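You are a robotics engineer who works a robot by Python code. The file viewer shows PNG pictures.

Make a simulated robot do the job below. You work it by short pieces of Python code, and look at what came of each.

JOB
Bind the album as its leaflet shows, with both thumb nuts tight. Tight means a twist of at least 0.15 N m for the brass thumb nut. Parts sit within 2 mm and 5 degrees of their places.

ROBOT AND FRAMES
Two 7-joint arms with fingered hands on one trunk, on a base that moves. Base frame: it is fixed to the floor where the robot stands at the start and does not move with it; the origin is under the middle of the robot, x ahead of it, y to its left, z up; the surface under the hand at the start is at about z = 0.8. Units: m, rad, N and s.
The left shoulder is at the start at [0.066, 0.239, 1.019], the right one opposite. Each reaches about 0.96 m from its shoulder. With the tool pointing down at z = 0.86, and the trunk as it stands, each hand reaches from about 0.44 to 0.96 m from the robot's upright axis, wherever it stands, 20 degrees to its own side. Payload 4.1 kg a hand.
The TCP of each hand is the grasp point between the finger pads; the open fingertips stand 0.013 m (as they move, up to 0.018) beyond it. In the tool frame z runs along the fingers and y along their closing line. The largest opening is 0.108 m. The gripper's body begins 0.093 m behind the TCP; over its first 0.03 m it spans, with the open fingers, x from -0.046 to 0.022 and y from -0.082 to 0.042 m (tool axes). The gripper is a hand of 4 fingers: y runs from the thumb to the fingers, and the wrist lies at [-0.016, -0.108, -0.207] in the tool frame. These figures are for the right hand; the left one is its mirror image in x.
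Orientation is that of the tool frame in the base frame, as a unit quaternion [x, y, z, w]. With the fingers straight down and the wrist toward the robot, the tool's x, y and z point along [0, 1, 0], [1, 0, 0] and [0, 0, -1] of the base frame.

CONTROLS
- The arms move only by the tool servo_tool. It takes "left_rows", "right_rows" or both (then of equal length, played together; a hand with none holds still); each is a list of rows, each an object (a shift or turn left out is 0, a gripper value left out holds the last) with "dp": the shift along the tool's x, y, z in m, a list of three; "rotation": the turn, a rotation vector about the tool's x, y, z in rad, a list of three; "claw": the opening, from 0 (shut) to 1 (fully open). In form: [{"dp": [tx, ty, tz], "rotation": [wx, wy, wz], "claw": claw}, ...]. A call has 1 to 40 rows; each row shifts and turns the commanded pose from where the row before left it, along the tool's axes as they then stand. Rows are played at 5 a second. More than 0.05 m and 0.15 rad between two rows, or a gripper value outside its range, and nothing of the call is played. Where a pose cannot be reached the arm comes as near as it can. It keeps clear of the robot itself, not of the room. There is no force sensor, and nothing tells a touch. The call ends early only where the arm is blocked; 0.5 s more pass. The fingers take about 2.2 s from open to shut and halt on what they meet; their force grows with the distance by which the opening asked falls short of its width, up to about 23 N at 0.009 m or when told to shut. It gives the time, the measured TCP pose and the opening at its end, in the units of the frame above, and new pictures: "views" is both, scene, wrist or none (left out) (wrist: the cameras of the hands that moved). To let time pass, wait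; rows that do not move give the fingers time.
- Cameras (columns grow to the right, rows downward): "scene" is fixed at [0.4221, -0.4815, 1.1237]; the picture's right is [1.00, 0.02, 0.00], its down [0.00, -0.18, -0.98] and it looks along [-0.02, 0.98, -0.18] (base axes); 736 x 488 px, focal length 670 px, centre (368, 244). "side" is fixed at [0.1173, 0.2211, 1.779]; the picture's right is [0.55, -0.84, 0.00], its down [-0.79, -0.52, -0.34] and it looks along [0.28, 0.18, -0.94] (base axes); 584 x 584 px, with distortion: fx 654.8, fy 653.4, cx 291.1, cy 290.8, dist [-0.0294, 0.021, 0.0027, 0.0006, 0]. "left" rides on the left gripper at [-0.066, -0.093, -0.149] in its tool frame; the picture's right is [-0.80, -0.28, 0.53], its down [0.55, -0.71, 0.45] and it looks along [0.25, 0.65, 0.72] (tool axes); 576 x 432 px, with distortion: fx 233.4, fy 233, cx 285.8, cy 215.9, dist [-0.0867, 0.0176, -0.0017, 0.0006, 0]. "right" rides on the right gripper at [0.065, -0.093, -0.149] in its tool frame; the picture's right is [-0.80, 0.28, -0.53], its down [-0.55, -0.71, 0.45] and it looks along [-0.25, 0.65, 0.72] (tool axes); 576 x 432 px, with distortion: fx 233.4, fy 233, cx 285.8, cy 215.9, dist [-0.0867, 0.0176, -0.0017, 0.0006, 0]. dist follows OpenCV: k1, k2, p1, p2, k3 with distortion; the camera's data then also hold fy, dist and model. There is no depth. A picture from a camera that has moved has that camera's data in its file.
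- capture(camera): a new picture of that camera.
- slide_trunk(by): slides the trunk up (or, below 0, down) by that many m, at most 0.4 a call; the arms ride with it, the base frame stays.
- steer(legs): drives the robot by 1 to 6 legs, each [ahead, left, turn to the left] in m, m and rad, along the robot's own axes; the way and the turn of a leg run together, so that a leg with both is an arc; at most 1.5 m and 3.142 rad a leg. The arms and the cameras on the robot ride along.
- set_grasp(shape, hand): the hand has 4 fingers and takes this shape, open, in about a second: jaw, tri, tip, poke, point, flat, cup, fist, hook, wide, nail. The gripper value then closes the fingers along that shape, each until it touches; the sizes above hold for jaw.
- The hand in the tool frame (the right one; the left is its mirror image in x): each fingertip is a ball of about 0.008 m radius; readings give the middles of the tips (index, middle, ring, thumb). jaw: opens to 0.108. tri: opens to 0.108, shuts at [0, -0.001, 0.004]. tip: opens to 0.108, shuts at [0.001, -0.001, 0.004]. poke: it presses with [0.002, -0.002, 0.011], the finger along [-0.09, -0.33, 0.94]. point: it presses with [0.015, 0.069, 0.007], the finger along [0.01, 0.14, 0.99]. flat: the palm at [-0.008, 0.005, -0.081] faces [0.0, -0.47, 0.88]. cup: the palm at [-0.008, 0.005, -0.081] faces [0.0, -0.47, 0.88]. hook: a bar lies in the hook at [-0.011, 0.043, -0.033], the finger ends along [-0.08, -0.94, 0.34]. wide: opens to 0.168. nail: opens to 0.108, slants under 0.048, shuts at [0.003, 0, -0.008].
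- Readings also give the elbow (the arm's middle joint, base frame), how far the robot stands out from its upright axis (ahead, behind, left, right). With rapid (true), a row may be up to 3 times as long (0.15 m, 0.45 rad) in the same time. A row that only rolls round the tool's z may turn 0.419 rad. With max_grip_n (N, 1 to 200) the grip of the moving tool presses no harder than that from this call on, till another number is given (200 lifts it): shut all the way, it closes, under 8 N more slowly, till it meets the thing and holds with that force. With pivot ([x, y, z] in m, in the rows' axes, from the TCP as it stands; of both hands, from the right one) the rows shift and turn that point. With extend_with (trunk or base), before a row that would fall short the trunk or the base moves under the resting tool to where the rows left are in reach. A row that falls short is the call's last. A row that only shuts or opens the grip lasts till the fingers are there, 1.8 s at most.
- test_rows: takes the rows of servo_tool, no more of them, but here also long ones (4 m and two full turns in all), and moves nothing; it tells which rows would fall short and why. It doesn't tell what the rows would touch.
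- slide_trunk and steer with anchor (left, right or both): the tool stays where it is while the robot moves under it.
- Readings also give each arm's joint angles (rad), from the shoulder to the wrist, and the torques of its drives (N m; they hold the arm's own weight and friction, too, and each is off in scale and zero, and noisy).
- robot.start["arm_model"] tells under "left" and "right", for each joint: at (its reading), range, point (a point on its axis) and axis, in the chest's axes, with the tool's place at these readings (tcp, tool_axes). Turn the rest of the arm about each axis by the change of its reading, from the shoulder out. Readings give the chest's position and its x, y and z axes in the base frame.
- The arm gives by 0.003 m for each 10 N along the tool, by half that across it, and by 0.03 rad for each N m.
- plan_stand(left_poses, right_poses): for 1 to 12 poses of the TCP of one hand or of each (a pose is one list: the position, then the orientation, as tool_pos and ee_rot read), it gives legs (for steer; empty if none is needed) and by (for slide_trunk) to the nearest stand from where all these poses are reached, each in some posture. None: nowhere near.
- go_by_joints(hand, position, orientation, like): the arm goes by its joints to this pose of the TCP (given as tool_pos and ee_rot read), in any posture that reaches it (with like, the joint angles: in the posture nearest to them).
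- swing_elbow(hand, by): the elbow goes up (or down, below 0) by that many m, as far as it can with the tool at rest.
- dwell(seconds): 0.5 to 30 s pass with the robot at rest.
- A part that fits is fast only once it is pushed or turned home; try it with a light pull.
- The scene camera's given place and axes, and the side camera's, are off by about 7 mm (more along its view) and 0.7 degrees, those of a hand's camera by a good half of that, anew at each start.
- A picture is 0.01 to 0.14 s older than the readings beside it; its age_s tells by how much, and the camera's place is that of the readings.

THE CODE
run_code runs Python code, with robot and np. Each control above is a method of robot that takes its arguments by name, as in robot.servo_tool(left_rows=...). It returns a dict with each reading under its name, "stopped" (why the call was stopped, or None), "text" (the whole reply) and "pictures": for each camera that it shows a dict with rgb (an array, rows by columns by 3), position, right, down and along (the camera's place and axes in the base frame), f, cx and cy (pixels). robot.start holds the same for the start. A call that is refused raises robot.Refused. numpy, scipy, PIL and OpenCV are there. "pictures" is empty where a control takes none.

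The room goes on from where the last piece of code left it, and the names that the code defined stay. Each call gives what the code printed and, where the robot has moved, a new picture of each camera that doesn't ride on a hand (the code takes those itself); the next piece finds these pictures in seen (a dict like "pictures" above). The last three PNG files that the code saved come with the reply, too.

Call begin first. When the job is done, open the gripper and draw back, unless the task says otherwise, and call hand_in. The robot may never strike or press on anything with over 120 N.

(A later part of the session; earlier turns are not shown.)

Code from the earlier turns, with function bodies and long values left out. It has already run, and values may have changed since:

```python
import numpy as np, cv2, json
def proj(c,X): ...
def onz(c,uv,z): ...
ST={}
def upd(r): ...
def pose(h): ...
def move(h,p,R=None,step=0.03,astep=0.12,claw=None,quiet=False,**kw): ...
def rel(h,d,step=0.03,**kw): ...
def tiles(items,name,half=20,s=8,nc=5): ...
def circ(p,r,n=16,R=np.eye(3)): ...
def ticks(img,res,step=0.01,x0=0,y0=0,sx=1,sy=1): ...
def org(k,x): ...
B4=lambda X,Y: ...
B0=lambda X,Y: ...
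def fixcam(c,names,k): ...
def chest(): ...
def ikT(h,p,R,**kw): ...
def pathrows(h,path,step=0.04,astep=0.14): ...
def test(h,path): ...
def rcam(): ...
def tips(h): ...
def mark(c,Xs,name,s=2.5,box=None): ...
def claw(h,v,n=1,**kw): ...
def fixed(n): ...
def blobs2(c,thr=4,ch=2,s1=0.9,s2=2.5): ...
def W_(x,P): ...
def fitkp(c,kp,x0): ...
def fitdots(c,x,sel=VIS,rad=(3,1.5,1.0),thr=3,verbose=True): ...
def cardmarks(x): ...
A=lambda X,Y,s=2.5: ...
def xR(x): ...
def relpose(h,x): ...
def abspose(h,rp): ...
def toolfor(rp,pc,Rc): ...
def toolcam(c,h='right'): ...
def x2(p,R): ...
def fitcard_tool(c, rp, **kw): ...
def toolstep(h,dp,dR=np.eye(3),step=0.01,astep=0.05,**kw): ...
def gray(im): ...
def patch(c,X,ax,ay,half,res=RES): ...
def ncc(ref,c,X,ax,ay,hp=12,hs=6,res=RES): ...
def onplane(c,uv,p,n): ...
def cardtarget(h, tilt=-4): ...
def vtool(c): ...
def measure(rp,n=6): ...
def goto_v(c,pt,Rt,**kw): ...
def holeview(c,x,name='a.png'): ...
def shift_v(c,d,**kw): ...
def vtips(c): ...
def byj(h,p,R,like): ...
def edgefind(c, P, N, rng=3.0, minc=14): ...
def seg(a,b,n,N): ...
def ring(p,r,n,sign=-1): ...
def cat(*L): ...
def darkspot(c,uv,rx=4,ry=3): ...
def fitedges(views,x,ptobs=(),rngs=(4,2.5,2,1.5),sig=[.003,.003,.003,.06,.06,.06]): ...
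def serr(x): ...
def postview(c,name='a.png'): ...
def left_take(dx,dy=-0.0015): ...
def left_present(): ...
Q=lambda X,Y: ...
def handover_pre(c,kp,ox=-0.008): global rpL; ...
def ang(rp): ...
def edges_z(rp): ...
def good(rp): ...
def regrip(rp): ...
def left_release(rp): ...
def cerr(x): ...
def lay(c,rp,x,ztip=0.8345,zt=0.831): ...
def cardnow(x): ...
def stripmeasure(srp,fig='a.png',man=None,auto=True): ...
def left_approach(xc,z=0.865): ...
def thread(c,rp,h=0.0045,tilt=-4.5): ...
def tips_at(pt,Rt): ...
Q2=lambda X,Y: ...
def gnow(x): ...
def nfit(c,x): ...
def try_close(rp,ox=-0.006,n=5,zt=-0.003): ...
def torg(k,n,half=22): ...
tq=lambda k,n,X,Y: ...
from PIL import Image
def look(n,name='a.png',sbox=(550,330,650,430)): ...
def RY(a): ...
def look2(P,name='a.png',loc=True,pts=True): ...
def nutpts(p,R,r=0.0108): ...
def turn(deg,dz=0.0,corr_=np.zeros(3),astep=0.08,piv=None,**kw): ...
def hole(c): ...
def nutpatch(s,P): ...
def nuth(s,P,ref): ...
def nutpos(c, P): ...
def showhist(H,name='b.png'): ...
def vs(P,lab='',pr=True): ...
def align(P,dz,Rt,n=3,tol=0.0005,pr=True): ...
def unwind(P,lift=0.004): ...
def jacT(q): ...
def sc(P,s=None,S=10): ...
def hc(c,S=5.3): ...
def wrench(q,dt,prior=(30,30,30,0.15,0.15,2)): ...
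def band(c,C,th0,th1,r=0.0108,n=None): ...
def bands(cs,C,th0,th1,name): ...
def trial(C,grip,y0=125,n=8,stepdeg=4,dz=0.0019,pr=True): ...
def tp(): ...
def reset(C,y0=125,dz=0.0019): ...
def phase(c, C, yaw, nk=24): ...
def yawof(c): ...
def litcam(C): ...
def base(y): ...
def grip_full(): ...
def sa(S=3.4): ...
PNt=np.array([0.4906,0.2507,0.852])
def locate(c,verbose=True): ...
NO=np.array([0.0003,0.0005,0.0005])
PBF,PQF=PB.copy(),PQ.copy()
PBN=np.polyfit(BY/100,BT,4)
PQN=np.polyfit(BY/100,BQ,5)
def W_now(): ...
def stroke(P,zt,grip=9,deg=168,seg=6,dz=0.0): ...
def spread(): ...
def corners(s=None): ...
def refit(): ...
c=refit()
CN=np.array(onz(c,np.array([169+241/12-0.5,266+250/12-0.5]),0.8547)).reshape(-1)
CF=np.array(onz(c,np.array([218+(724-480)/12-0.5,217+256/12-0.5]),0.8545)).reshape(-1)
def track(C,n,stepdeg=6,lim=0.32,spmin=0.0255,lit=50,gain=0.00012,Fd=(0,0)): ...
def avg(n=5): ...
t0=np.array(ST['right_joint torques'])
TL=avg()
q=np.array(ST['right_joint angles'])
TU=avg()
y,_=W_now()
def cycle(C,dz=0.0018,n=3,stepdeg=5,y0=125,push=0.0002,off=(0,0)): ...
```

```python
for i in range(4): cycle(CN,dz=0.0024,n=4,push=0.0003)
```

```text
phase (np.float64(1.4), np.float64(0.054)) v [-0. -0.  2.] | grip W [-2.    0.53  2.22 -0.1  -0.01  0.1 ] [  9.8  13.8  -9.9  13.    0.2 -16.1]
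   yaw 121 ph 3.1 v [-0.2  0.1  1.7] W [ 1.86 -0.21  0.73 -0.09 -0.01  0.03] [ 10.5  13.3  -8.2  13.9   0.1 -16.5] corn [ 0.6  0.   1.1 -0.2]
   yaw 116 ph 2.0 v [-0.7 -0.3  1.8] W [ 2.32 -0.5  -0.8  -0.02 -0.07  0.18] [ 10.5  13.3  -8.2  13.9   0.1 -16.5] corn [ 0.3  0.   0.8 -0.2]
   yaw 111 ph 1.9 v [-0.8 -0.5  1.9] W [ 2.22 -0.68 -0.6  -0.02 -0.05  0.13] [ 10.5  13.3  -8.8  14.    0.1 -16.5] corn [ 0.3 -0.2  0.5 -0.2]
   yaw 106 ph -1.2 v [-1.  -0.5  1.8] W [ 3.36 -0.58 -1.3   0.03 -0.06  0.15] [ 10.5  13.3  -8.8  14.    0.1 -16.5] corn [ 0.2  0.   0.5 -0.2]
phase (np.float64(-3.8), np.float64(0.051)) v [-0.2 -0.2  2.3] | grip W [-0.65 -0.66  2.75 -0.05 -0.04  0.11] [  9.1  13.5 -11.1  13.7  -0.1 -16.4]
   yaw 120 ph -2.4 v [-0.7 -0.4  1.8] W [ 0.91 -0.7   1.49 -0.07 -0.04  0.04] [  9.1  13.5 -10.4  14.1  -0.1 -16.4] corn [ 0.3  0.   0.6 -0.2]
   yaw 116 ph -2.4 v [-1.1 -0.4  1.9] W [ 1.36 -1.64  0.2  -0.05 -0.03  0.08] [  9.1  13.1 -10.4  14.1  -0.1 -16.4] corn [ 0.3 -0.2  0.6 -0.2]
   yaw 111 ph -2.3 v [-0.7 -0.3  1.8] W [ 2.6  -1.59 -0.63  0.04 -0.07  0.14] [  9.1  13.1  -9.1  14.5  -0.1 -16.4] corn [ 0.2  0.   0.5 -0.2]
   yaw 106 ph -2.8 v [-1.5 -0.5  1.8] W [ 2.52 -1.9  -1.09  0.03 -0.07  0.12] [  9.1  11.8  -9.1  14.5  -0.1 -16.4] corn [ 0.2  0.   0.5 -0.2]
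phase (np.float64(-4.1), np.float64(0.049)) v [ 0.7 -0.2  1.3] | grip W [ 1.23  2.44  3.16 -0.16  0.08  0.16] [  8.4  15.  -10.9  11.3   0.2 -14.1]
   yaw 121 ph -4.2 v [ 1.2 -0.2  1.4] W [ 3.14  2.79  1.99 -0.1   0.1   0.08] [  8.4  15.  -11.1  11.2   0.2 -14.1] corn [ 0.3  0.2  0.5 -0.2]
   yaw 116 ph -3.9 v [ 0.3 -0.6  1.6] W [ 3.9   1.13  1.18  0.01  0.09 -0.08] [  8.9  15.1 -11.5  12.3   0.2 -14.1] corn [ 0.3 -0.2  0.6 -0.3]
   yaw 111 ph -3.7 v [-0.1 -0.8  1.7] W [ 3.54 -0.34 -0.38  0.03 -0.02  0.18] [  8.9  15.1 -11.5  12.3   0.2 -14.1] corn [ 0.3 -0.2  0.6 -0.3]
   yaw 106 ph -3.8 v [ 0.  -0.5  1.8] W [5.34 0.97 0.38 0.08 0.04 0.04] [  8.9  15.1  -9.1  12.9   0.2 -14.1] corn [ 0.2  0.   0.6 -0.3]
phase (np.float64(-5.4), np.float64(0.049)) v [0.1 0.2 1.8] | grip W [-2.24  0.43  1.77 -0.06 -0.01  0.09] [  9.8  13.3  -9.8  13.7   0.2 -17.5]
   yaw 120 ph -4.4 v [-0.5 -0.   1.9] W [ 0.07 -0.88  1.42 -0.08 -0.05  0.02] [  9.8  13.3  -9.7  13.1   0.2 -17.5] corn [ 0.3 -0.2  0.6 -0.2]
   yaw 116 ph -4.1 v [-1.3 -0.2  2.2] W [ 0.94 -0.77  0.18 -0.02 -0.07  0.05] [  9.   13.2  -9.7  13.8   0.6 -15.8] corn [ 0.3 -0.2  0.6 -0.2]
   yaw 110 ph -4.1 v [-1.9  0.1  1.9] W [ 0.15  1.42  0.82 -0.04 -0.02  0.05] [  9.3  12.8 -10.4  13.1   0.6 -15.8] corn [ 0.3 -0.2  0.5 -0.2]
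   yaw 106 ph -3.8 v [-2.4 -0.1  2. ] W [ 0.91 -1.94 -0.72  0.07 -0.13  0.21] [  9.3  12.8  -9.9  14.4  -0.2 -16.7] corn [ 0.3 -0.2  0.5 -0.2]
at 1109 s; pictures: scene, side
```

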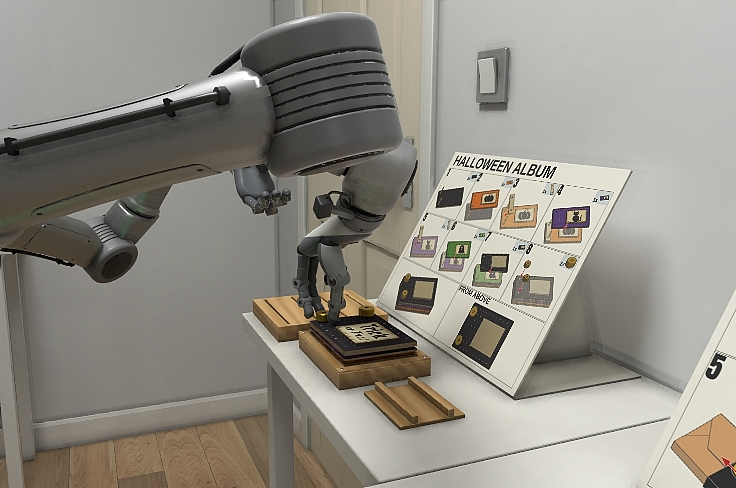

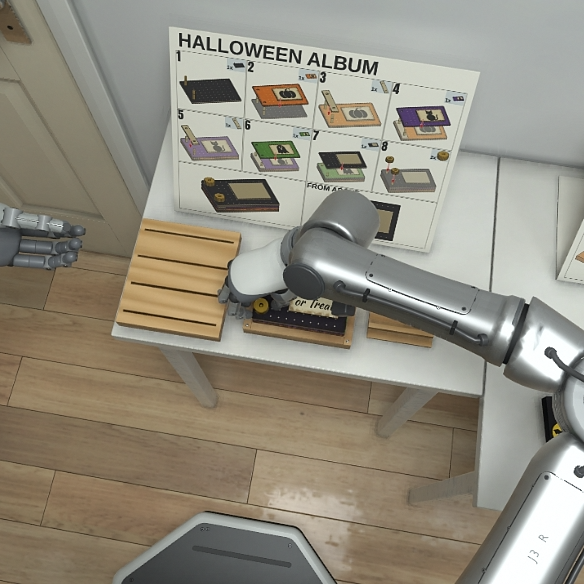

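```python
reset(CN,y0=125,dz=0.004)
c,ph=litcam(CN);print('phase at 125',ph)
toolstep('right',np.array([0,0,-0.002]),step=0.002)
turn(105,0,astep=0.12)
claw('right',0.2,3)
align(CN,0.003,RY(20),n=3,tol=0.0004)
for k in range(6):
    toolstep('right',np.array([0,0,0.0008]),step=0.0004)
    c,p,R=vs(CN,'dn%d'%k); print('     W',W_now()[1].round(2))
    if W_now()[1][2]>5: break
c,s=look2(PNt,pts=False);print(tp())
```

```text
phase at 125 (np.float64(-6.5), np.float64(0.063))
  err [ 0.   1.2 -2.4] tilt [-0.14  0.54 -0.32]
  err [ 0.1  0.1 -0.1] tilt [ 0.22 -0.3   0.26]
dn0 v [ 0.5 -0.1  2.7] yaw 19.8 op 0.0222 tq [20.08  7.49  7.8  -2.23 -1.53 -0.03 -0.01] tipx [ 8.8 -9.2 -0.9]
     W [-0.09 -0.86 -1.13 -0.02  0.06 -0.03]
dn1 v [0.2 0.3 0.6] yaw 19.8 op 0.0222 tq [19.86  6.45  7.67 -2.2  -1.6  -0.13  0.03] tipx [ 8.8 -9.2 -0.9]
     W [ 0.63 -0.25 -0.16 -0.09 -0.05  0.06]
dn2 v [ 0.8  0.3 -0.3] yaw 19.8 op 0.0222 tq [20.18  6.76  7.87 -2.27 -1.58 -0.05  0.01] tipx [ 8.8 -9.2 -0.9]
     W [ 0.49 -0.4  -0.77 -0.04 -0.01  0.01]
dn3 v [ 0.4  0.8 -0.7] yaw 19.8 op 0.0221 tq [19.57  6.44  7.64 -2.14 -1.23 -0.06  0.01] tipx [ 8.8 -9.2 -0.9]
     W [ 0.36 -0.85  0.09  0.04 -0.01  0.05]
dn4 v [0.5 0.5 0.2] yaw 19.8 op 0.0208 tq [18.23  7.05  6.45 -2.04 -1.04 -0.16 -0.12] tipx [ 9.3 -9.2 -0.9]
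     W [-0.88 -0.67  2.24  0.02  0.06 -0.09]
dn5 v [ 1.   0.1 -0.6] yaw 19.8 op 0.0224 tq [18.27  4.62  6.28 -1.75 -0.76  0.15 -0.03] tipx [ 9.9 -9.2 -0.9]
     W [ 1.46  0.1   4.6   0.08 -0.06  0.02]
locate n 109 near 0 dots 8 rms 0.05 shift [ 0.2  1.1 -0.2] [ 0.02 -0.07  0.06]
vtool-P mm [-0.1 -0.1  2.6] reading-P [0.3 0.3 3.4] z [ 0.001 -0.001 -1.   ] yaw 19.8 open 0.0224
[[9.9, 17.8, 4.4], [-9.2, 18.2, 4.1], [-0.9, -20.2, 2.9]]
at 1123 s; pictures: scene, side, a.png
```

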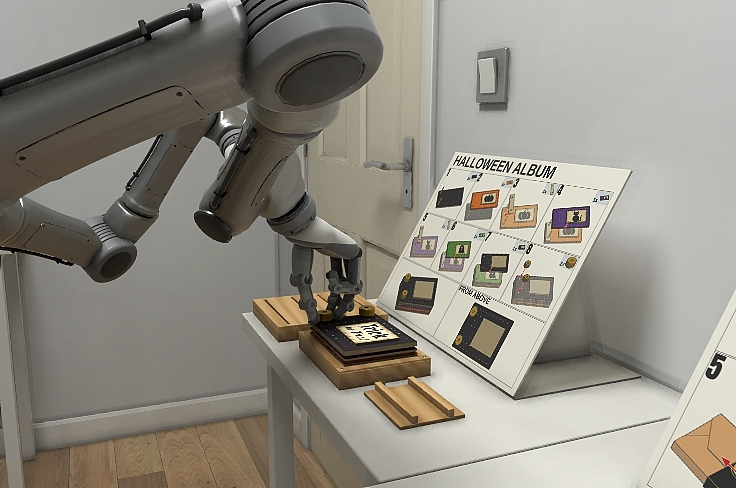

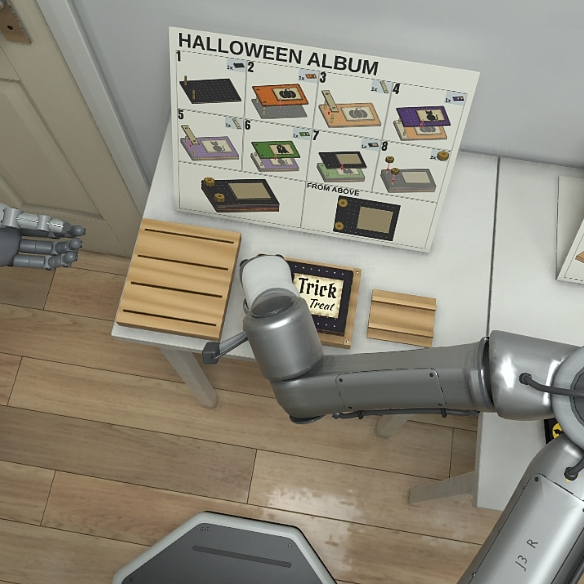

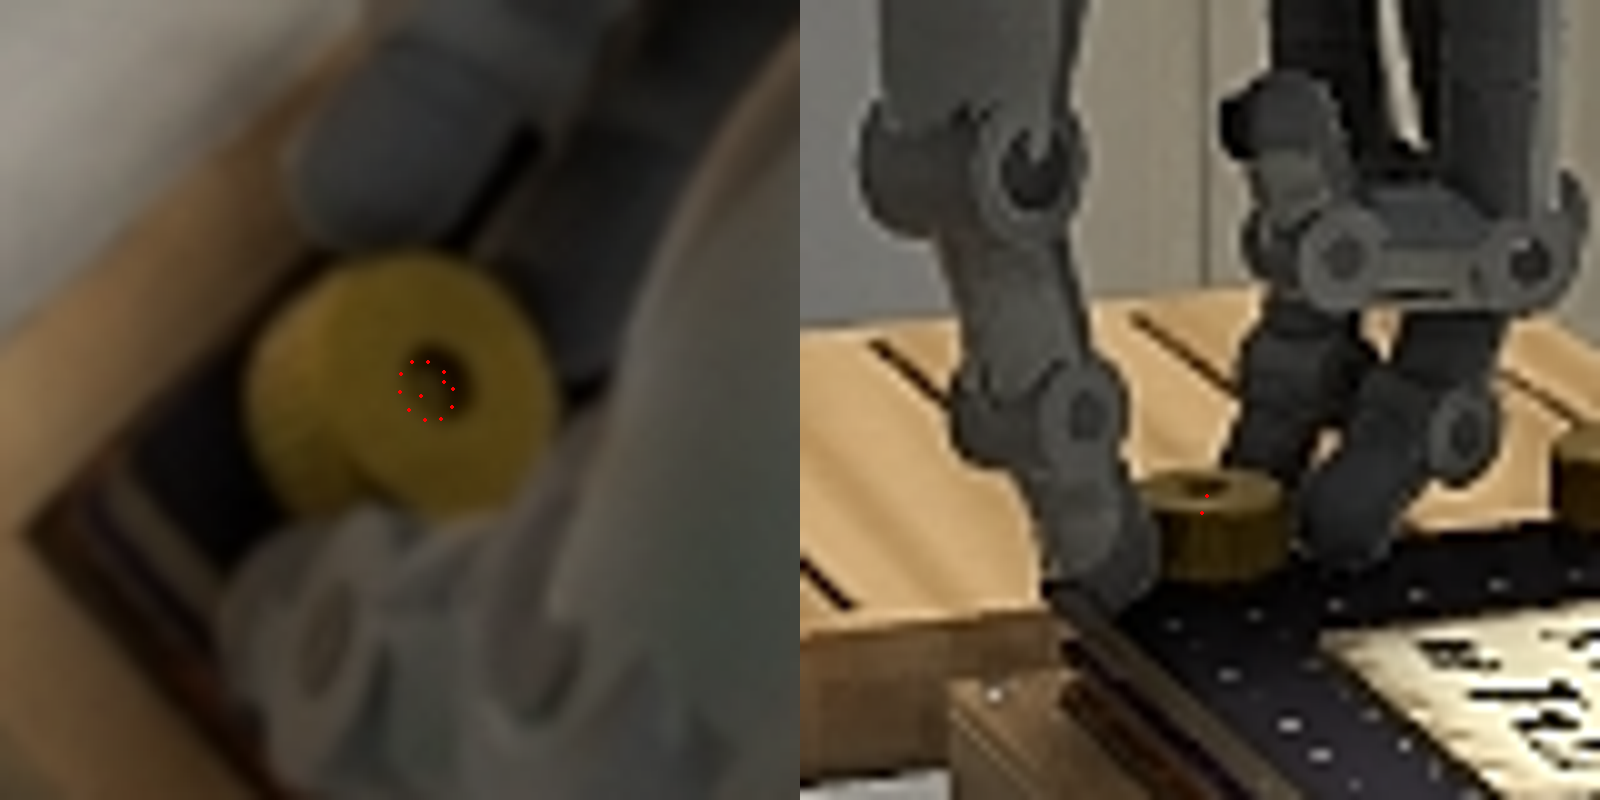

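```python
toolstep('right',np.array([0,0,-0.0028]),step=0.001)
align(CN,0.0009,RY(20),n=2,tol=0.0005)
c,p,R=vs(CN,'open')
grip_full(); y,w=W_now(); print('grip W',w.round(2),tp())
KK=[c]
for k in range(4):
    turn(6,0,[0.0001,0,0],astep=0.145);y,w=W_now();c,p,R=vs(CN,pr=False);co=corners();KK.append(c)
    print('   yaw %.0f'%y,phase(c,CN,y),'v',((p+R@NO-CN)*1e3).round(1),'W',w.round(2),np.array(tp())[:,:2].ravel(),'corn',np.array(co).ravel(),ST['right_joint torques'])
    if spread()<0.024 or max(co[0][1],co[1][1])>1.8: print('halt');break
TL=avg(3);q=np.array(ST['right_joint angles'])
claw('right',0.26,4);TU=avg(3)
print('loaded-unloaded',wrench(q,TL.mean(0)-TU.mean(0))[0].round(2),(TL.mean(0)-TU.mean(0)).round(2))
Image.fromarray(np.hstack([hc(f) for f in KK])).save('b.png')
toolstep('right',np.array([0,0,-0.005]),step=0.002)
reset(CN,y0=125,dz=0.004)
c,ph=litcam(CN);print('phase at 125',ph)
```

```text
err [-0.4 -0.4  0.1] tilt [ 0.16 -0.06  0.2 ]
  err [ 0.3 -0.   0.4] tilt [ 0.15 -0.07  0.17]
open v [-0.3  0.  -0. ] yaw 19.8 op 0.0219 tq [19.77  5.86  7.13 -1.93 -1.04 -0.07 -0.09] tipx [ 8.5 -8.9 -0.8]
grip W [-28.25   4.07  -4.82  -0.22  -0.04   0.19] [[4.2, 8.4, 5.0], [-10.8, -9.2, -4.6], [2.8, 1.2, 0.5]]
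   yaw 15 (np.float64(-4.6), np.float64(0.005)) v [-8.8  8.3  3.5] W [-30.03   4.    -4.47  -0.1    0.19   0.06] [  4.    6.4 -10.8  -9.2   2.7   0.8] corn [1.2 0.  1.9 2.5] [15.75, 23.21, -0.3, -9.63, -0.72, -7.13, -0.9]
halt
loaded-unloaded [-30.27   3.88  -5.05  -0.21   0.09   0.18] [-4.15 15.76 -7.69 -7.17  0.58 -7.25 -0.85]
phase at 125 (np.float64(0.4), np.float64(0.054))
at 1140 s; pictures: scene, side, b.png
```

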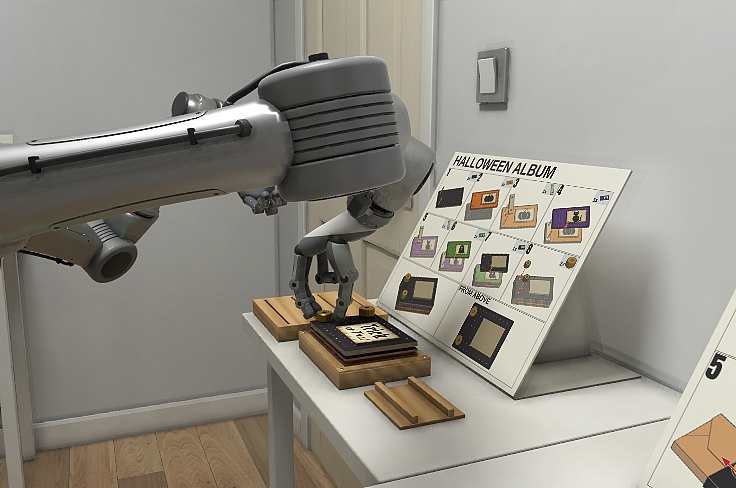

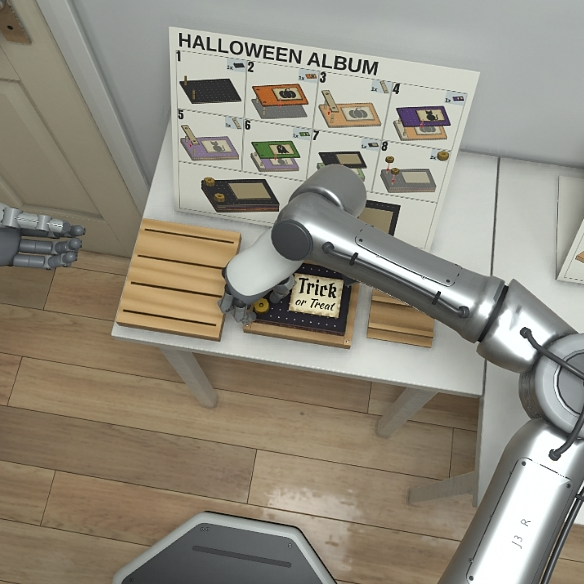

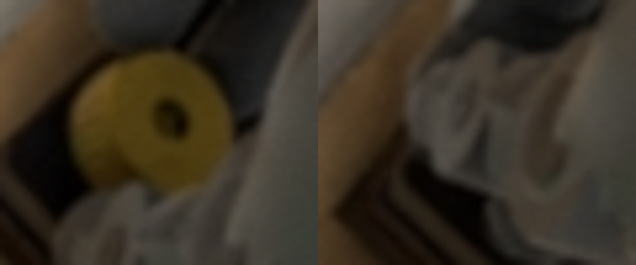

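```python
print(corners())
reset(CN,y0=125,dz=0.0023)
c,p,R=vs(CN,'open');KK=[c]
for v in (0.16,0.13,0.10,0.07,0.04):
    claw('right',v,4,max_grip_n=200); upd(robot.dwell(seconds=0.5))
    y,w=W_now();c,p,R=vs(CN,pr=False);KK.append(c)
    print(v,'sp %.1f'%(spread()*1e3),'op',ST['right_opening'],'v',((p+R@NO-CN)*1e3).round(1),'W',w.round(2),np.array(tp()).ravel(),np.array(corners()).ravel())
    if spread()<0.023 or np.linalg.norm(w[:2])>8: break
Image.fromarray(np.hstack([hc(f) for f in KK[1:]])).save('b.png')
```

```text
[(np.float64(0.8), np.float64(0.0)), (np.float64(1.2), np.float64(0.0))]
open v [-0.1 -0.2  1.6] yaw 125.3 op 0.028 tq [23.44  9.55  9.08 -1.81 -0.24  0.35 -0.05] tipx [ 8.4 -9.5 -1.7]
0.16 sp 31.1 op 0.019 v [ 0.4 -0.8  1.6] W [-2.05  0.77  2.72 -0.12  0.04  0.1 ] [  8.7  16.2   4.3 -10.9  15.2   4.3  -0.2 -15.4   3.1] [0.  0.  0.3 0. ]
0.13 sp 30.9 op 0.0158 v [ 0.5 -0.6  2. ] W [-1.47  0.68  3.79 -0.08 -0.03  0.18] [  9.8  15.6   3.6  -8.3  15.4   4.1  -0.2 -15.4   3.1] [0.  0.  0.3 0. ]
0.1 sp 30.2 op 0.0165 v [ 0.4 -0.7  1.7] W [-2.03  0.71  3.27 -0.11  0.04  0.09] [  9.8  15.6   3.6  -9.7  14.1   3.4  -0.2 -15.4   3.1] [0.  0.  0.3 0. ]
0.07 sp 28.9 op 0.0146 v [ 0.4 -0.8  1.8] W [-2.31  0.87  3.9  -0.11  0.04  0.14] [  9.4  14.2   5.   -9.7  14.1   3.4   0.  -14.8   2.8] [0.  0.  0.3 0. ]
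0.04 sp 28.7 op 0.0149 v [ 0.4 -0.7  1.7] W [-2.5   0.67  3.48 -0.11  0.09  0.06] [  9.4  13.6   3.7  -9.7  14.1   3.4   0.  -14.8   2.8] [0.  0.  0.3 0. ]
at 1153 s; pictures: scene, side, b.png
```

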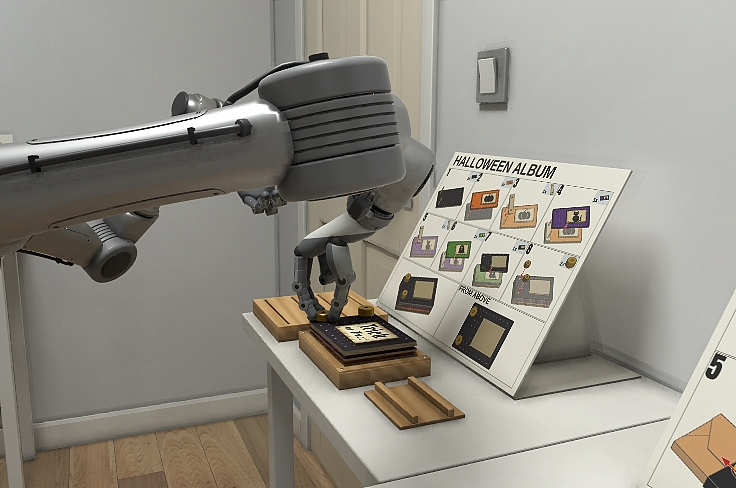

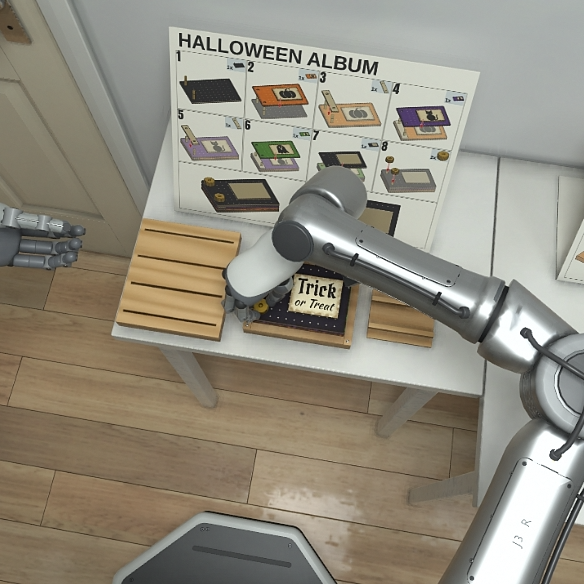

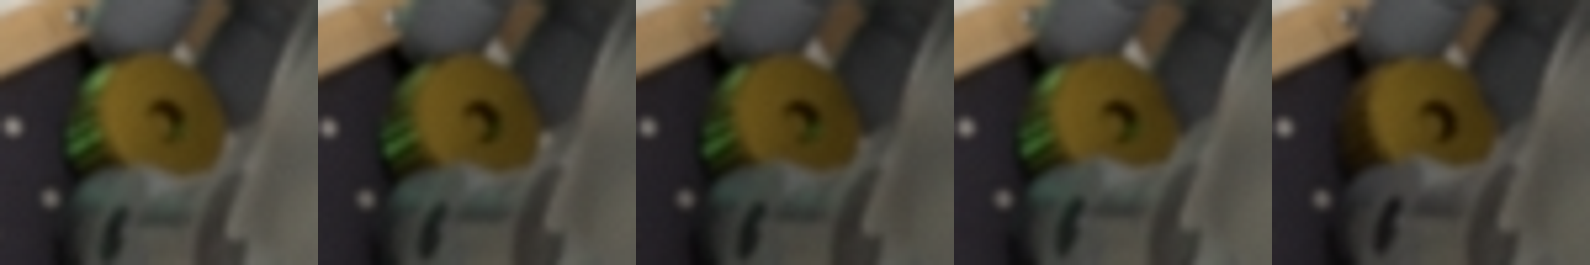

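```python
def steps(C,n,stepdeg=6,push=0.0,spmin=0.020,dz=0.0):
    for k in range(n):
        turn(stepdeg,dz,[push,0,0],astep=0.145);y,w=W_now();c,ph=litcam(C);co=corners();p,R=vtool(c)
        print('   yaw %.0f ph %.1f (%.3f)'%(y,ph[0],ph[1]),'v',((p+R@NO-C)*1e3).round(1),'sp %.1f'%(spread()*1e3),'W',w.round(2),np.array(tp())[:,:2].ravel(),'corn',np.array(co).ravel())
        if spread()<spmin or max(co[0][1],co[1][1])>1.8 or np.linalg.norm(w[:2])>12: print('halt');return False
    return True
print(litcam(CN)[1])
steps(CN,4)
reset(CN,y0=125,dz=0.0023); print('phase',litcam(CN)[1])
toolstep('right',np.array([0,0,0.0022]),step=0.0008)
c,p,R=vs(CN,'down')
for v in (0.16,0.12,0.08):
    claw('right',v,4,max_grip_n=200); upd(robot.dwell(seconds=0.5))
    y,w=W_now();c,p,R=vs(CN,pr=False)
    print(v,'sp %.1f'%(spread()*1e3),'op',ST['right_opening'],'v',((p+R@NO-CN)*1e3).round(1),'W',w.round(2),np.array(tp()).ravel(),np.array(corners()).ravel())
    if spread()<0.023 or np.linalg.norm(w[:2])>8: break
c,s=look2(PNt,pts=False)
```

```text
(np.float64(0.5), np.float64(0.011))
   yaw 120 ph 1.2 (0.045) v [ 0.  -0.8  1.7] sp 28.6 W [ 0.69  0.75  1.12 -0.05 -0.03  0.2 ] [  9.4  13.6 -10.3  13.9   0.  -14.8] corn [0.  0.  0.3 0. ]
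   yaw 114 ph 1.1 (0.050) v [ 0.1 -0.5  1.8] sp 29.1 W [ 1.36 -0.61  0.32 -0.02 -0.01  0.18] [  9.6  13.5  -9.2  15.1   0.  -14.8] corn [ 0.2 -0.2  0.5 -0.2]
   yaw 108 ph -2.7 (0.048) v [-0.2 -0.6  1.8] sp 30.2 W [ 2.24 -0.86 -0.83  0.06 -0.08  0.36] [  9.6  13.5  -9.2  15.1   0.3 -15.9] corn [ 0.2 -0.2  0.2  0. ]
   yaw 102 ph 6.3 (0.040) v [ 0.1 -0.5  1.7] sp 29.1 W [ 0.15 -1.25 -0.8   0.07 -0.17  0.38] [ 10.1  14.2  -9.2  15.1   0.4 -14.4] corn [0.  0.  0.2 0. ]
phase (np.float64(2.9), np.float64(0.044))
down v [-0.7 -0.2  0.7] yaw 125.3 op 0.0292 tq [23.42  9.52  8.6  -1.71 -0.31  0.23  0.01] tipx [ 8.6 -9.1 -1.3]
0.16 sp 30.9 op 0.0202 v [-0.1 -1.   0.6] W [-2.03  1.87  3.2  -0.07  0.05  0.11] [  8.5  15.    4.7  -9.5  15.9   3.7  -0.1 -15.5   2.3] [0.  0.2 0.6 0. ]
0.12 sp 29.9 op 0.0165 v [-0.2 -1.   1.1] W [-3.11  1.79  4.73 -0.1   0.05  0.08] [ 10.6  15.2   3.7  -9.3  14.7   4.   -0.5 -14.9   3.1] [0.  0.2 0.5 0. ]
0.08 sp 28.7 op 0.0155 v [-0.1 -1.3  0.7] W [-3.09  2.62  3.98 -0.07  0.1   0.04] [  9.6  13.6   3.8 -10.1  13.5   3.6   0.9 -15.1   1.8] [0.  0.2 0.5 0. ]
locate n 26 near 0 dots 26 rms 0.05 shift [ 0.7  0.8 -0.1] [-0.03  0.55  0.43]
vtool-P mm [-0.4 -1.2  4. ] reading-P [-1.2 -1.2  4.4] z [ 0.004  0.007 -1.   ] yaw 124.7 open 0.0155
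at 1170 s; pictures: scene, side, a.png
```

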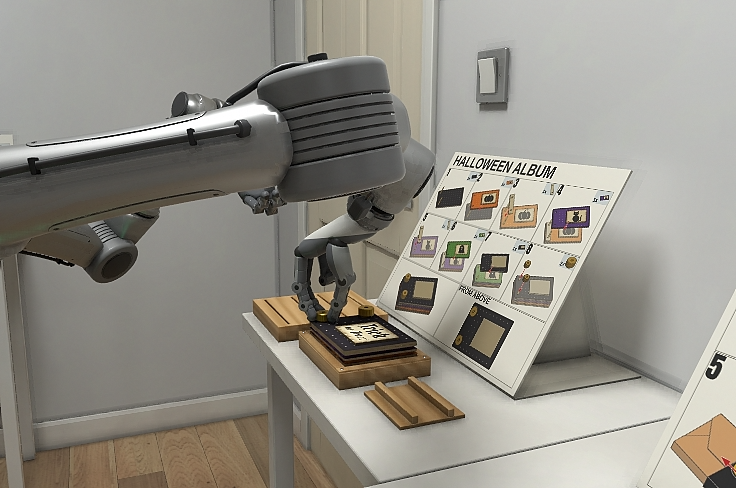

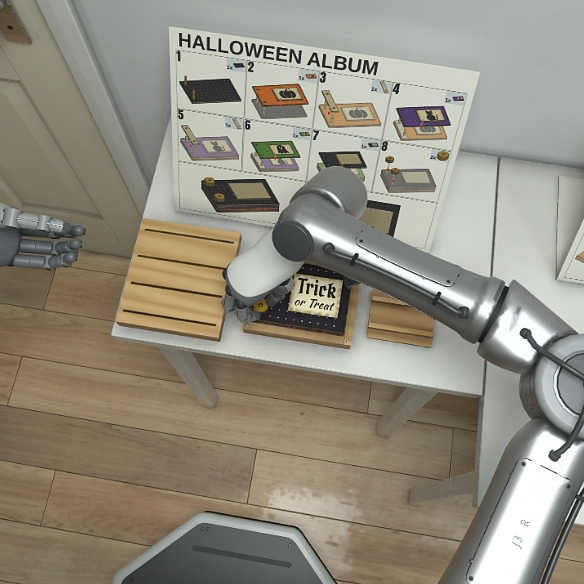

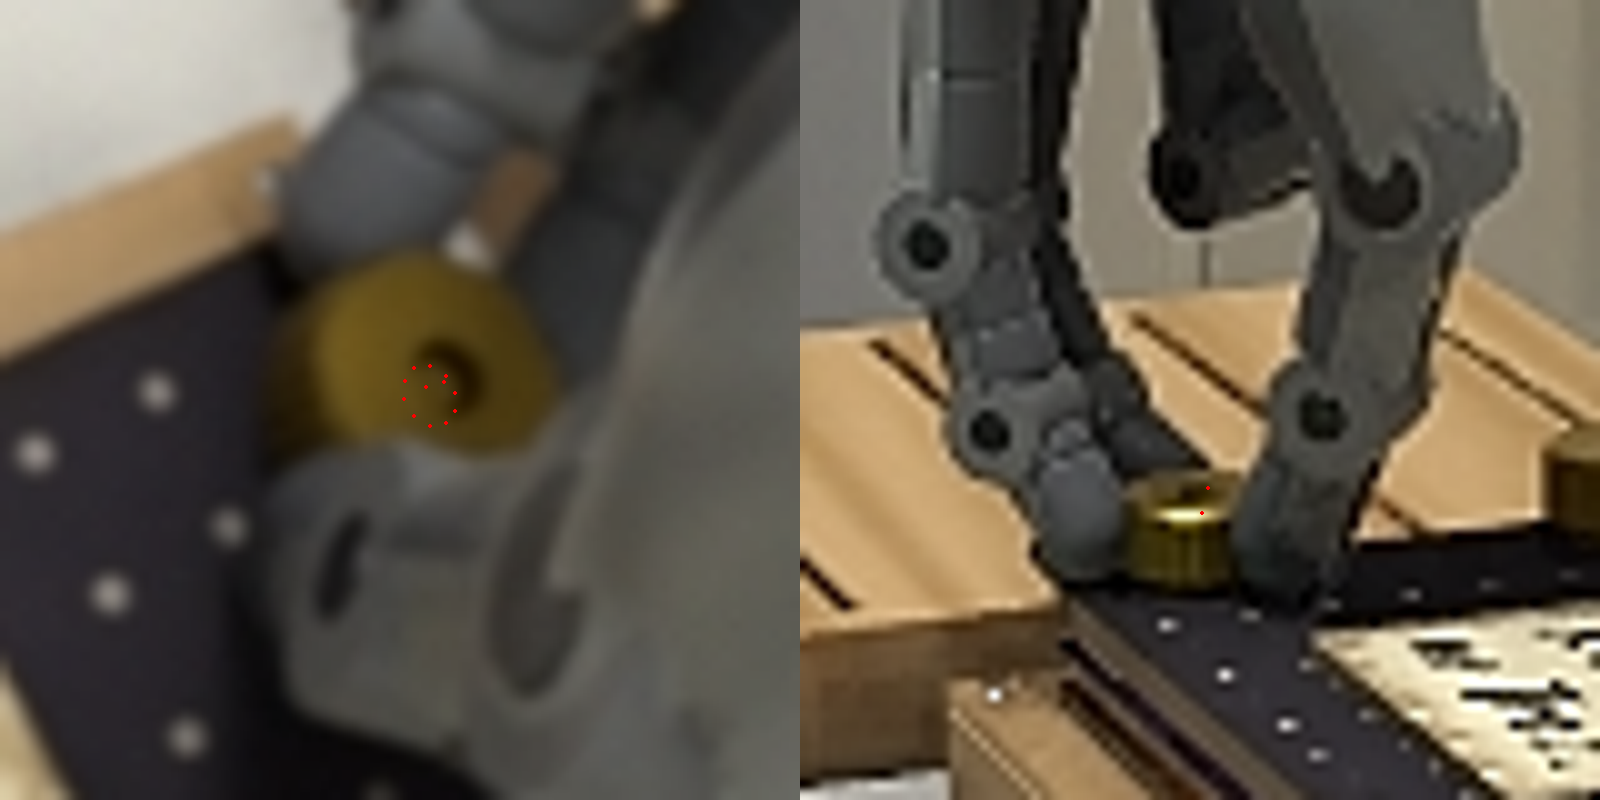

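```python
def firm():
    for v in (0.16,0.13,0.10,0.07,0.04):
        claw('right',v,4,max_grip_n=200); upd(robot.dwell(seconds=0.5))
        if spread()<0.024: print('deep at',v);break
    print('firm sp %.1f'%(spread()*1e3),np.array(tp())[:,:2].ravel())
def diffmeas():
    TL=avg(3);q=np.array(ST['right_joint angles'])
    claw('right',0.26,4);TU=avg(3);d=TL.mean(0)-TU.mean(0)
    print('loaded-unloaded',wrench(q,d)[0].round(2),'| My=0:',wrench(q,d,prior=(30,30,30,0.15,0.005,2))[0][5].round(2),d.round(2))
reset(CN,y0=125,dz=0.0023); print('phase',litcam(CN)[1])
firm()
steps(CN,6,spmin=0.0245)
diffmeas()
reset(CN,y0=125,dz=0.0023); print('phase',litcam(CN)[1])
```

```text
phase (np.float64(5.8), np.float64(0.052))
firm sp 28.2 [ 10.   14.8  -9.8  13.9   0.1 -13.9]
   yaw 119 ph 6.8 (0.046) v [ 0.9 -0.7  1.4] sp 28.9 W [-0.73  3.36  1.55 -0.06  0.02  0.08] [ 11.3  14.3  -9.3  13.8   0.  -14.8] corn [0.  0.2 0.5 0. ]
   yaw 114 ph 7.2 (0.044) v [ 0.5 -1.   1.4] sp 29.4 W [ 1.    2.49  0.7  -0.03  0.01  0.17] [ 11.3  14.3  -9.3  13.8  -0.5 -15.3] corn [0.  0.2 0.3 0. ]
   yaw 108 ph 6.9 (0.036) v [-0.3 -1.4  1.9] sp 29.9 W [-1.06  3.16  0.28  0.01 -0.08  0.26] [  9.9  13.8 -10.7  15.5  -0.5 -15.3] corn [0.  0.2 0.3 0. ]
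   yaw 102 ph 3.8 (0.036) v [-0.4 -0.9  1.4] sp 29.6 W [ 0.93  2.92 -0.24  0.06 -0.07  0.37] [ 10.1  13.2 -10.7  15.5  -0.5 -15.3] corn [0.2 0.  0.3 0. ]
   yaw 96 ph 0.3 (0.033) v [-0.5 -0.9  1.5] sp 29.6 W [ 0.75  2.9  -0.82  0.06 -0.08  0.41] [ 10.1  13.2 -10.7  15.5  -0.5 -15.3] corn [0.2 0.  0.3 0. ]
   yaw 90 ph -2.9 (0.031) v [-1.2 -0.8  1.2] sp 29.6 W [-2.22  4.7   0.64  0.06 -0.15  0.34] [ 10.1  13.2 -10.7  15.5  -0.5 -15.3] corn [0.2 0.  0.3 0. ]
loaded-unloaded [-2.45  4.43  0.53 -0.02 -0.07  0.24] | My=0: 0.2 [ 1.07 -0.56  0.9  -0.75 -0.34  1.17  0.11]
phase (np.float64(7.0), np.float64(0.049))
at 1197 s; pictures: scene, side
```

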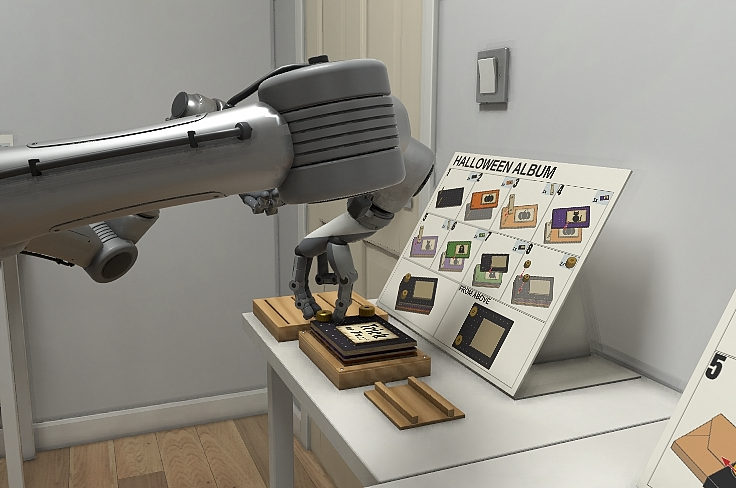

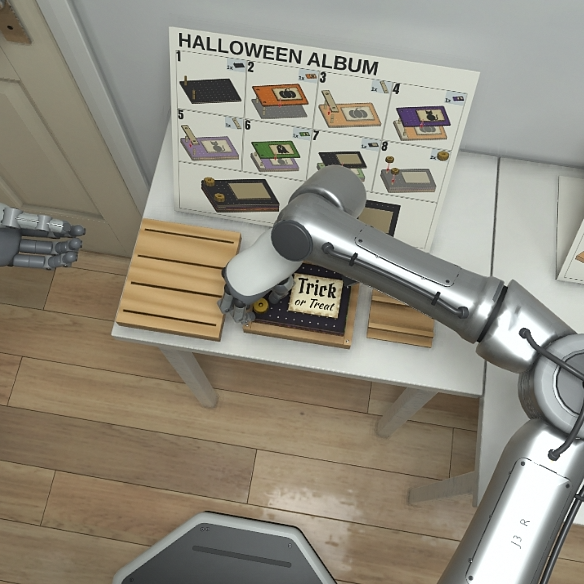

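```python
rel('right',[0,0,0.022],step=0.006)
c=refit()
PB,PQ=PBF,PQF
it=[(c,proj(c,[C])[0],proj(c,np.vstack([circ(C,0.011,16),C]))) for C in (CN,CF)]
tiles(it,'a.png',half=20,s=12,nc=2)
move('right',CF+[0,0,0.04],RY(60),quiet=True)
move('right',CF+[0,0,0.03],RY(125),quiet=True)
align(CF,0.014,RY(125),n=2,pr=False)
reset(CF,y0=125,dz=0.0024); print('phase',litcam(CF)[1]); vs(CF,'open')
firm()
steps(CF,6,spmin=0.0245)
diffmeas()
reset(CF,y0=125,dz=0.0024); print('phase',litcam(CF)[1])
```

```text
card offset mm [-0.1  0.6 18. ] yaw -0.38 thumb [0.5186 0.2069 0.9024]
[ 0.5217  0.1872  0.841  -0.0091  0.0003 -0.0009]
phase (np.float64(4.6), np.float64(0.008))
open v [-0.2  0.1  1.7] yaw 125.2 op 0.0275 tq [26.12  9.91  8.34 -1.51 -0.17  0.32 -0.02] tipx [ 8.9 -9.9 -1.2]
firm sp 28.4 [ 10.7  14.7  -9.3  14.2   0.2 -13.9]
   yaw 119 ph 2.1 (0.050) v [ 0.8 -0.   1.7] sp 28.4 W [ 0.62  1.63 -0.56  0.01  0.01  0.23] [ 10.7  14.7  -9.3  14.2   0.2 -13.9] corn [-0.5  1.1  0.   0. ]
   yaw 114 ph 3.2 (0.052) v [ 1.  -0.4  1.3] sp 29.0 W [ 3.12  0.36 -0.15 -0.08  0.05  0.29] [ 10.7  14.7  -9.   15.5   0.2 -13.9] corn [0.  0.2 0.2 0. ]
   yaw 107 ph 2.2 (0.050) v [ 2.5 -0.1  1.8] sp 28.7 W [ 5.63  0.92  0.33 -0.06  0.05  0.22] [ 10.3  17.3 -10.1  12.4   0.2 -13.9] corn [-0.3  1.2  0.   0. ]
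   yaw 101 ph 1.0 (0.049) v [ 1.9 -0.2  2.7] sp 28.5 W [ 6.65  2.51  0.99 -0.05  0.08  0.2 ] [  8.3  16.8 -10.1  12.4   0.2 -13.9] corn [-0.5  2.7 -0.3  0. ]
halt
loaded-unloaded [ 6.28  2.51  0.73 -0.04  0.13  0.18] | My=0: 0.25 [-1.07 -3.17 -0.25  2.17  1.71 -0.74  0.48]
phase (np.float64(2.5), np.float64(0.053))
at 1234 s; pictures: scene, side, a.png
```

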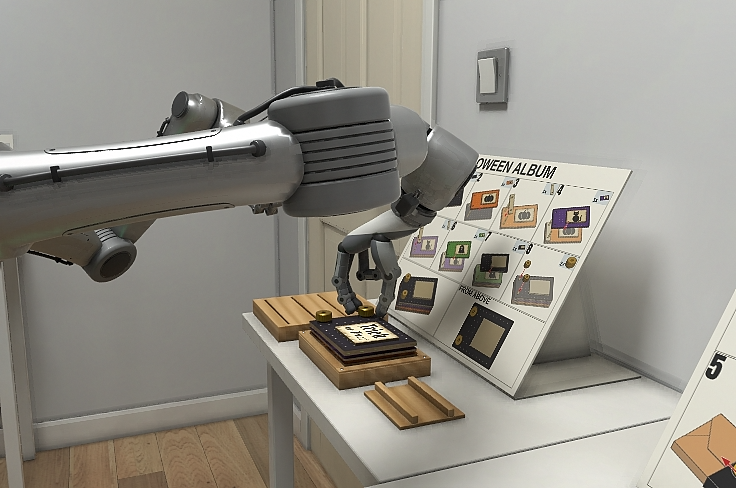

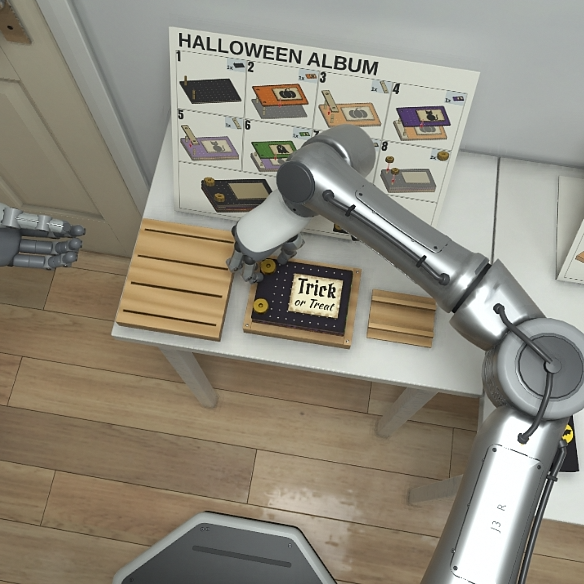

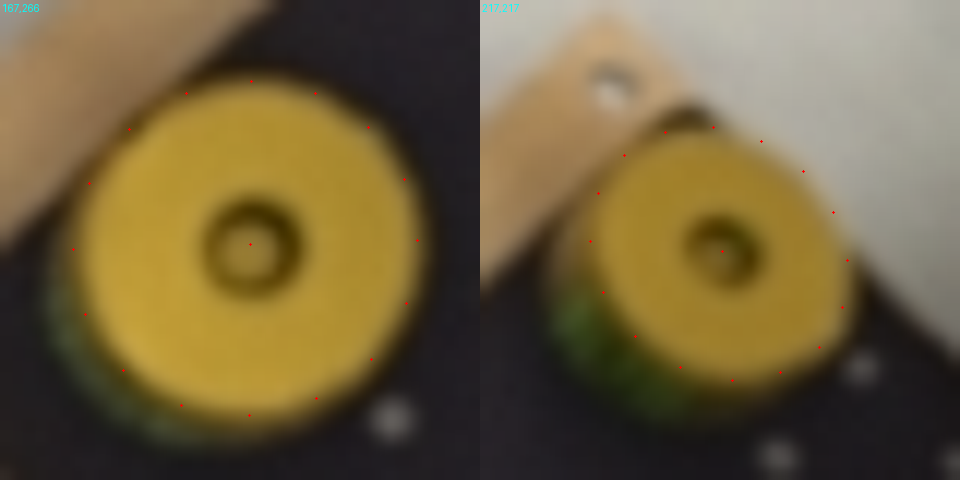

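```python
def final(C,dz,n=8,stepdeg=6):
    global PB,PQ
    reset(C,y0=125,dz=dz+0.0015)
    B=[]
    for k in range(n+1):
        turn(stepdeg,0,astep=0.145);p,R=pose('right')
        B.append((np.degrees(np.arctan2(R[1,1],R[0,1])),np.array(ST['right_joint angles']),np.array(ST['right_joint torques'])))
    y_=np.array([b[0] for b in B])/100
    PB=np.polyfit(y_,np.array([b[2] for b in B]),2);PQ=np.polyfit(y_,np.array([b[1] for b in B]),2)
    reset(C,y0=125,dz=dz); ph0=litcam(C)[1]; print('phase',ph0); vs(C,'open')
    firm(); w=np.zeros(6)
    for k in range(n):
        cr=-np.r_[np.clip(w[:2]-[1,0],-5,5),0]*0.00012 if k else np.zeros(3)
        turn(stepdeg,0,cr,astep=0.145);y,w=W_now();c,ph=litcam(C);co=corners();p,R=vtool(c)
        dq=np.abs(np.array(ST['right_joint angles'])-base(y)[1]).max()
        w0=wrench(np.array(ST['right_joint angles']),np.array(ST['right_joint torques'])-base(y)[0],prior=(30,30,30,0.15,0.005,2))[0][5]
        print('   yaw %.0f ph %.1f (%.3f)'%(y,ph[0],ph[1]),'v',((p+R@NO-C)*1e3).round(1),'sp %.1f'%(spread()*1e3),'W',w.round(2),'Mz0 %.2f'%w0,'dq %.2f'%dq,np.array(tp())[:,:2].ravel(),'corn',np.array(co).ravel())
        if spread()<0.0245 or max(co[0][1],co[1][1])>1.8 or np.linalg.norm(w[:2])>10: print('halt');break
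    diffmeas()
    reset(C,y0=125,dz=dz); print('phase',litcam(C)[1])
final(CF,0.0024)
```

```text
phase (np.float64(0.5), np.float64(0.008))
open v [-0.2  0.3  1.7] yaw 124.9 op 0.0315 tq [25.93 10.26  8.62 -1.68 -0.22  0.3  -0.02] tipx [ 10.  -10.9  -0.8]
firm sp 29.7 [  9.3  14.3  -9.   12.9  -0.3 -16.1]
   yaw 119 ph 4.2 (0.062) v [-0.2 -0.   2. ] sp 29.1 W [ 1.26  0.92  0.47 -0.04  0.07  0.11] Mz0 0.15 dq 0.03 [  9.4  13.   -9.   12.9  -0.3 -16.1] corn [0.2 0.  0.3 0. ]
   yaw 113 ph 5.2 (0.061) v [-1.3 -0.5  2.3] sp 29.4 W [-1.66  0.8   0.82 -0.08 -0.07  0.27] Mz0 0.23 dq 0.01 [  9.   12.6 -10.2  13.9  -0.3 -16.1] corn [0.2 0.  0.3 0. ]
   yaw 107 ph 6.4 (0.060) v [-2.6 -0.6  2. ] sp 28.7 W [-5.27  1.5   1.09 -0.01 -0.12  0.26] Mz0 0.19 dq 0.02 [  9.   10.3  -9.2  14.9  -0.3 -16.1] corn [0.3 0.  0.6 0. ]
   yaw 101 ph -7.3 (0.048) v [-3.2 -0.9  1.9] sp 29.6 W [-4.43  1.01  0.05 -0.06 -0.14  0.21] Mz0 0.13 dq 0.01 [  9.6  11.6 -10.1  16.6  -0.7 -15.5] corn [0.3 0.  0.6 0. ]
   yaw 95 ph -5.8 (0.048) v [-3.8 -0.6  2. ] sp 28.6 W [-4.35  1.18  0.37 -0.03 -0.16  0.27] Mz0 0.18 dq 0.01 [ 10.9  10.   -8.9  16.3  -0.7 -15.5] corn [0.3 0.  0.5 0. ]
   yaw 89 ph -4.8 (0.039) v [-3.5 -0.6  1.9] sp 28.6 W [-2.12  0.66 -0.04 -0.01 -0.14  0.36] Mz0 0.28 dq 0.02 [ 10.6  10.   -8.9  16.3  -0.7 -15.5] corn [0.2 0.  0.3 0. ]
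   yaw 83 ph -3.8 (0.036) v [-3.9 -0.3  2. ] sp 28.8 W [-4.29 -0.12 -0.28 -0.03 -0.16  0.25] Mz0 0.15 dq 0.02 [ 10.3  10.3  -8.9  16.3  -0.7 -15.5] corn [0.2 0.  0.3 0. ]
   yaw 77 ph -4.7 (0.031) v [-5.7  0.2  1.9] sp 26.1 W [-3.53 -1.56 -0.93 -0.06 -0.13  0.14] Mz0 0.06 dq 0.03 [  8.9   8.7  -9.6  16.8  -0.6 -13.4] corn [1.2 0.2 2.2 2.3]
halt
loaded-unloaded [-4.53 -1.82 -0.4  -0.05 -0.06  0.11] | My=0: 0.07 [-0.43  3.17 -0.72 -2.05 -0.89 -0.02 -0.13]
phase (np.float64(4.5), np.float64(0.005))
at 1277 s; pictures: scene, side
```

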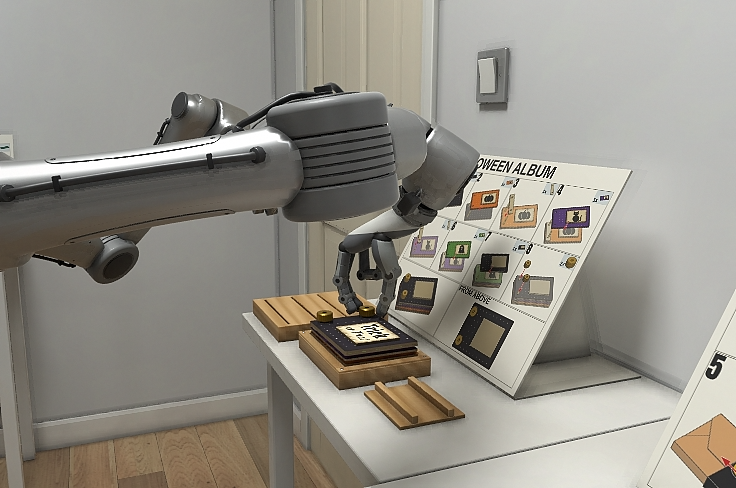

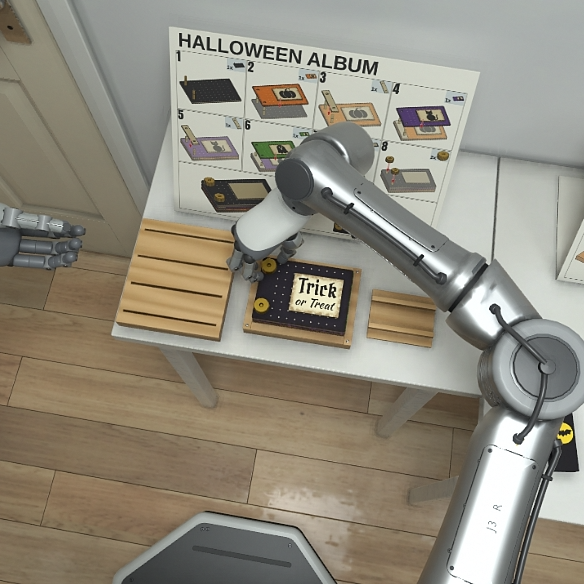

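```python
print(corners())
rel('right',[0,0,0.022],step=0.006)
move('right',CN+[0,0,0.027],RY(125),step=0.015,quiet=True)
align(CN,0.014,RY(125),n=2,pr=False)
final(CN,0.0023)
```

```text
[(np.float64(0.9), np.float64(0.0)), (np.float64(1.4), np.float64(-0.2))]
phase (np.float64(6.5), np.float64(0.049))
open v [0.3 0.3 2.2] yaw 125.0 op 0.0297 tq [24.11  8.65  9.04 -1.86 -0.31  0.33 -0.01] tipx [ 8.9 -9.3 -0.9]
firm sp 29.6 [  9.3  16.   -9.8  13.3   0.7 -14.9]
   yaw 119 ph -6.7 (0.040) v [ 1.8 -0.3  1.6] sp 29.7 W [ 3.97  2.14  0.27 -0.12  0.    0.12] Mz0 0.12 dq 0.02 [  9.3  16.   -9.7  13.    0.4 -15.2] corn [ 0.2  0.5  0.3 -0.2]
   yaw 113 ph -6.6 (0.042) v [ 1.  -1.   1.9] sp 28.9 W [-0.04 -0.54 -0.8  -0.06 -0.03  0.11] Mz0 0.09 dq 0.02 [  8.9  15.   -8.8  13.3   0.7 -14.8] corn [0.  0.  0.3 0. ]
   yaw 108 ph -5.0 (0.039) v [ 0.1 -1.1  1.8] sp 28.9 W [-0.34  1.5  -1.95 -0.08 -0.04  0.11] Mz0 0.08 dq 0.02 [  9.7  14.3 -10.5  13.9   0.7 -14.8] corn [0.2 0.  0.3 0. ]
   yaw 101 ph -3.9 (0.037) v [ 0.3 -1.1  1.4] sp 28.9 W [-1.41 -1.5  -1.25 -0.14  0.06 -0.03] Mz0 0.00 dq 0.04 [ 10.7  14.3 -10.5  13.9   0.7 -14.8] corn [0.2 0.  0.3 0. ]
   yaw 96 ph -2.9 (0.029) v [-0.  -1.   1.7] sp 28.6 W [-2.28  0.42 -0.6  -0.01 -0.11  0.29] Mz0 0.22 dq 0.03 [ 11.2  12.9 -10.   14.7   0.7 -14.8] corn [0.2 0.  0.3 0. ]
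   yaw 90 ph -2.7 (0.027) v [-0.8 -1.1  1.7] sp 29.3 W [-1.63  1.62 -0.15  0.05  0.07  0.13] Mz0 0.21 dq 0.02 [ 10.8  12.   -8.7  16.    0.2 -15.3] corn [0.  0.  0.2 0. ]
   yaw 83 ph -1.7 (0.027) v [-3.6 -0.7  1.8] sp 27.9 W [-6.96  0.46  0.65 -0.06 -0.11  0.15] Mz0 0.04 dq 0.03 [  9.1  10.9  -9.8  16.    0.4 -14.4] corn [0.3 0.  0.8 1.4]
   yaw 78 ph 1.5 (0.019) v [-3.7 -0.2  1.4] sp 27.7 W [-5.28  0.02  1.13  0.04 -0.09  0.17] Mz0 0.10 dq 0.05 [ 10.1  11.7  -8.1  16.6   0.8 -13.6] corn [0.5 0.  0.8 1.1]
loaded-unloaded [-5.44 -0.84 -0.37 -0.03 -0.05  0.12] | My=0: 0.08 [ 0.02  2.69 -0.73 -2.62 -0.81 -0.12 -0.14]
phase (np.float64(5.2), np.float64(0.046))
at 1326 s; pictures: scene, side
```

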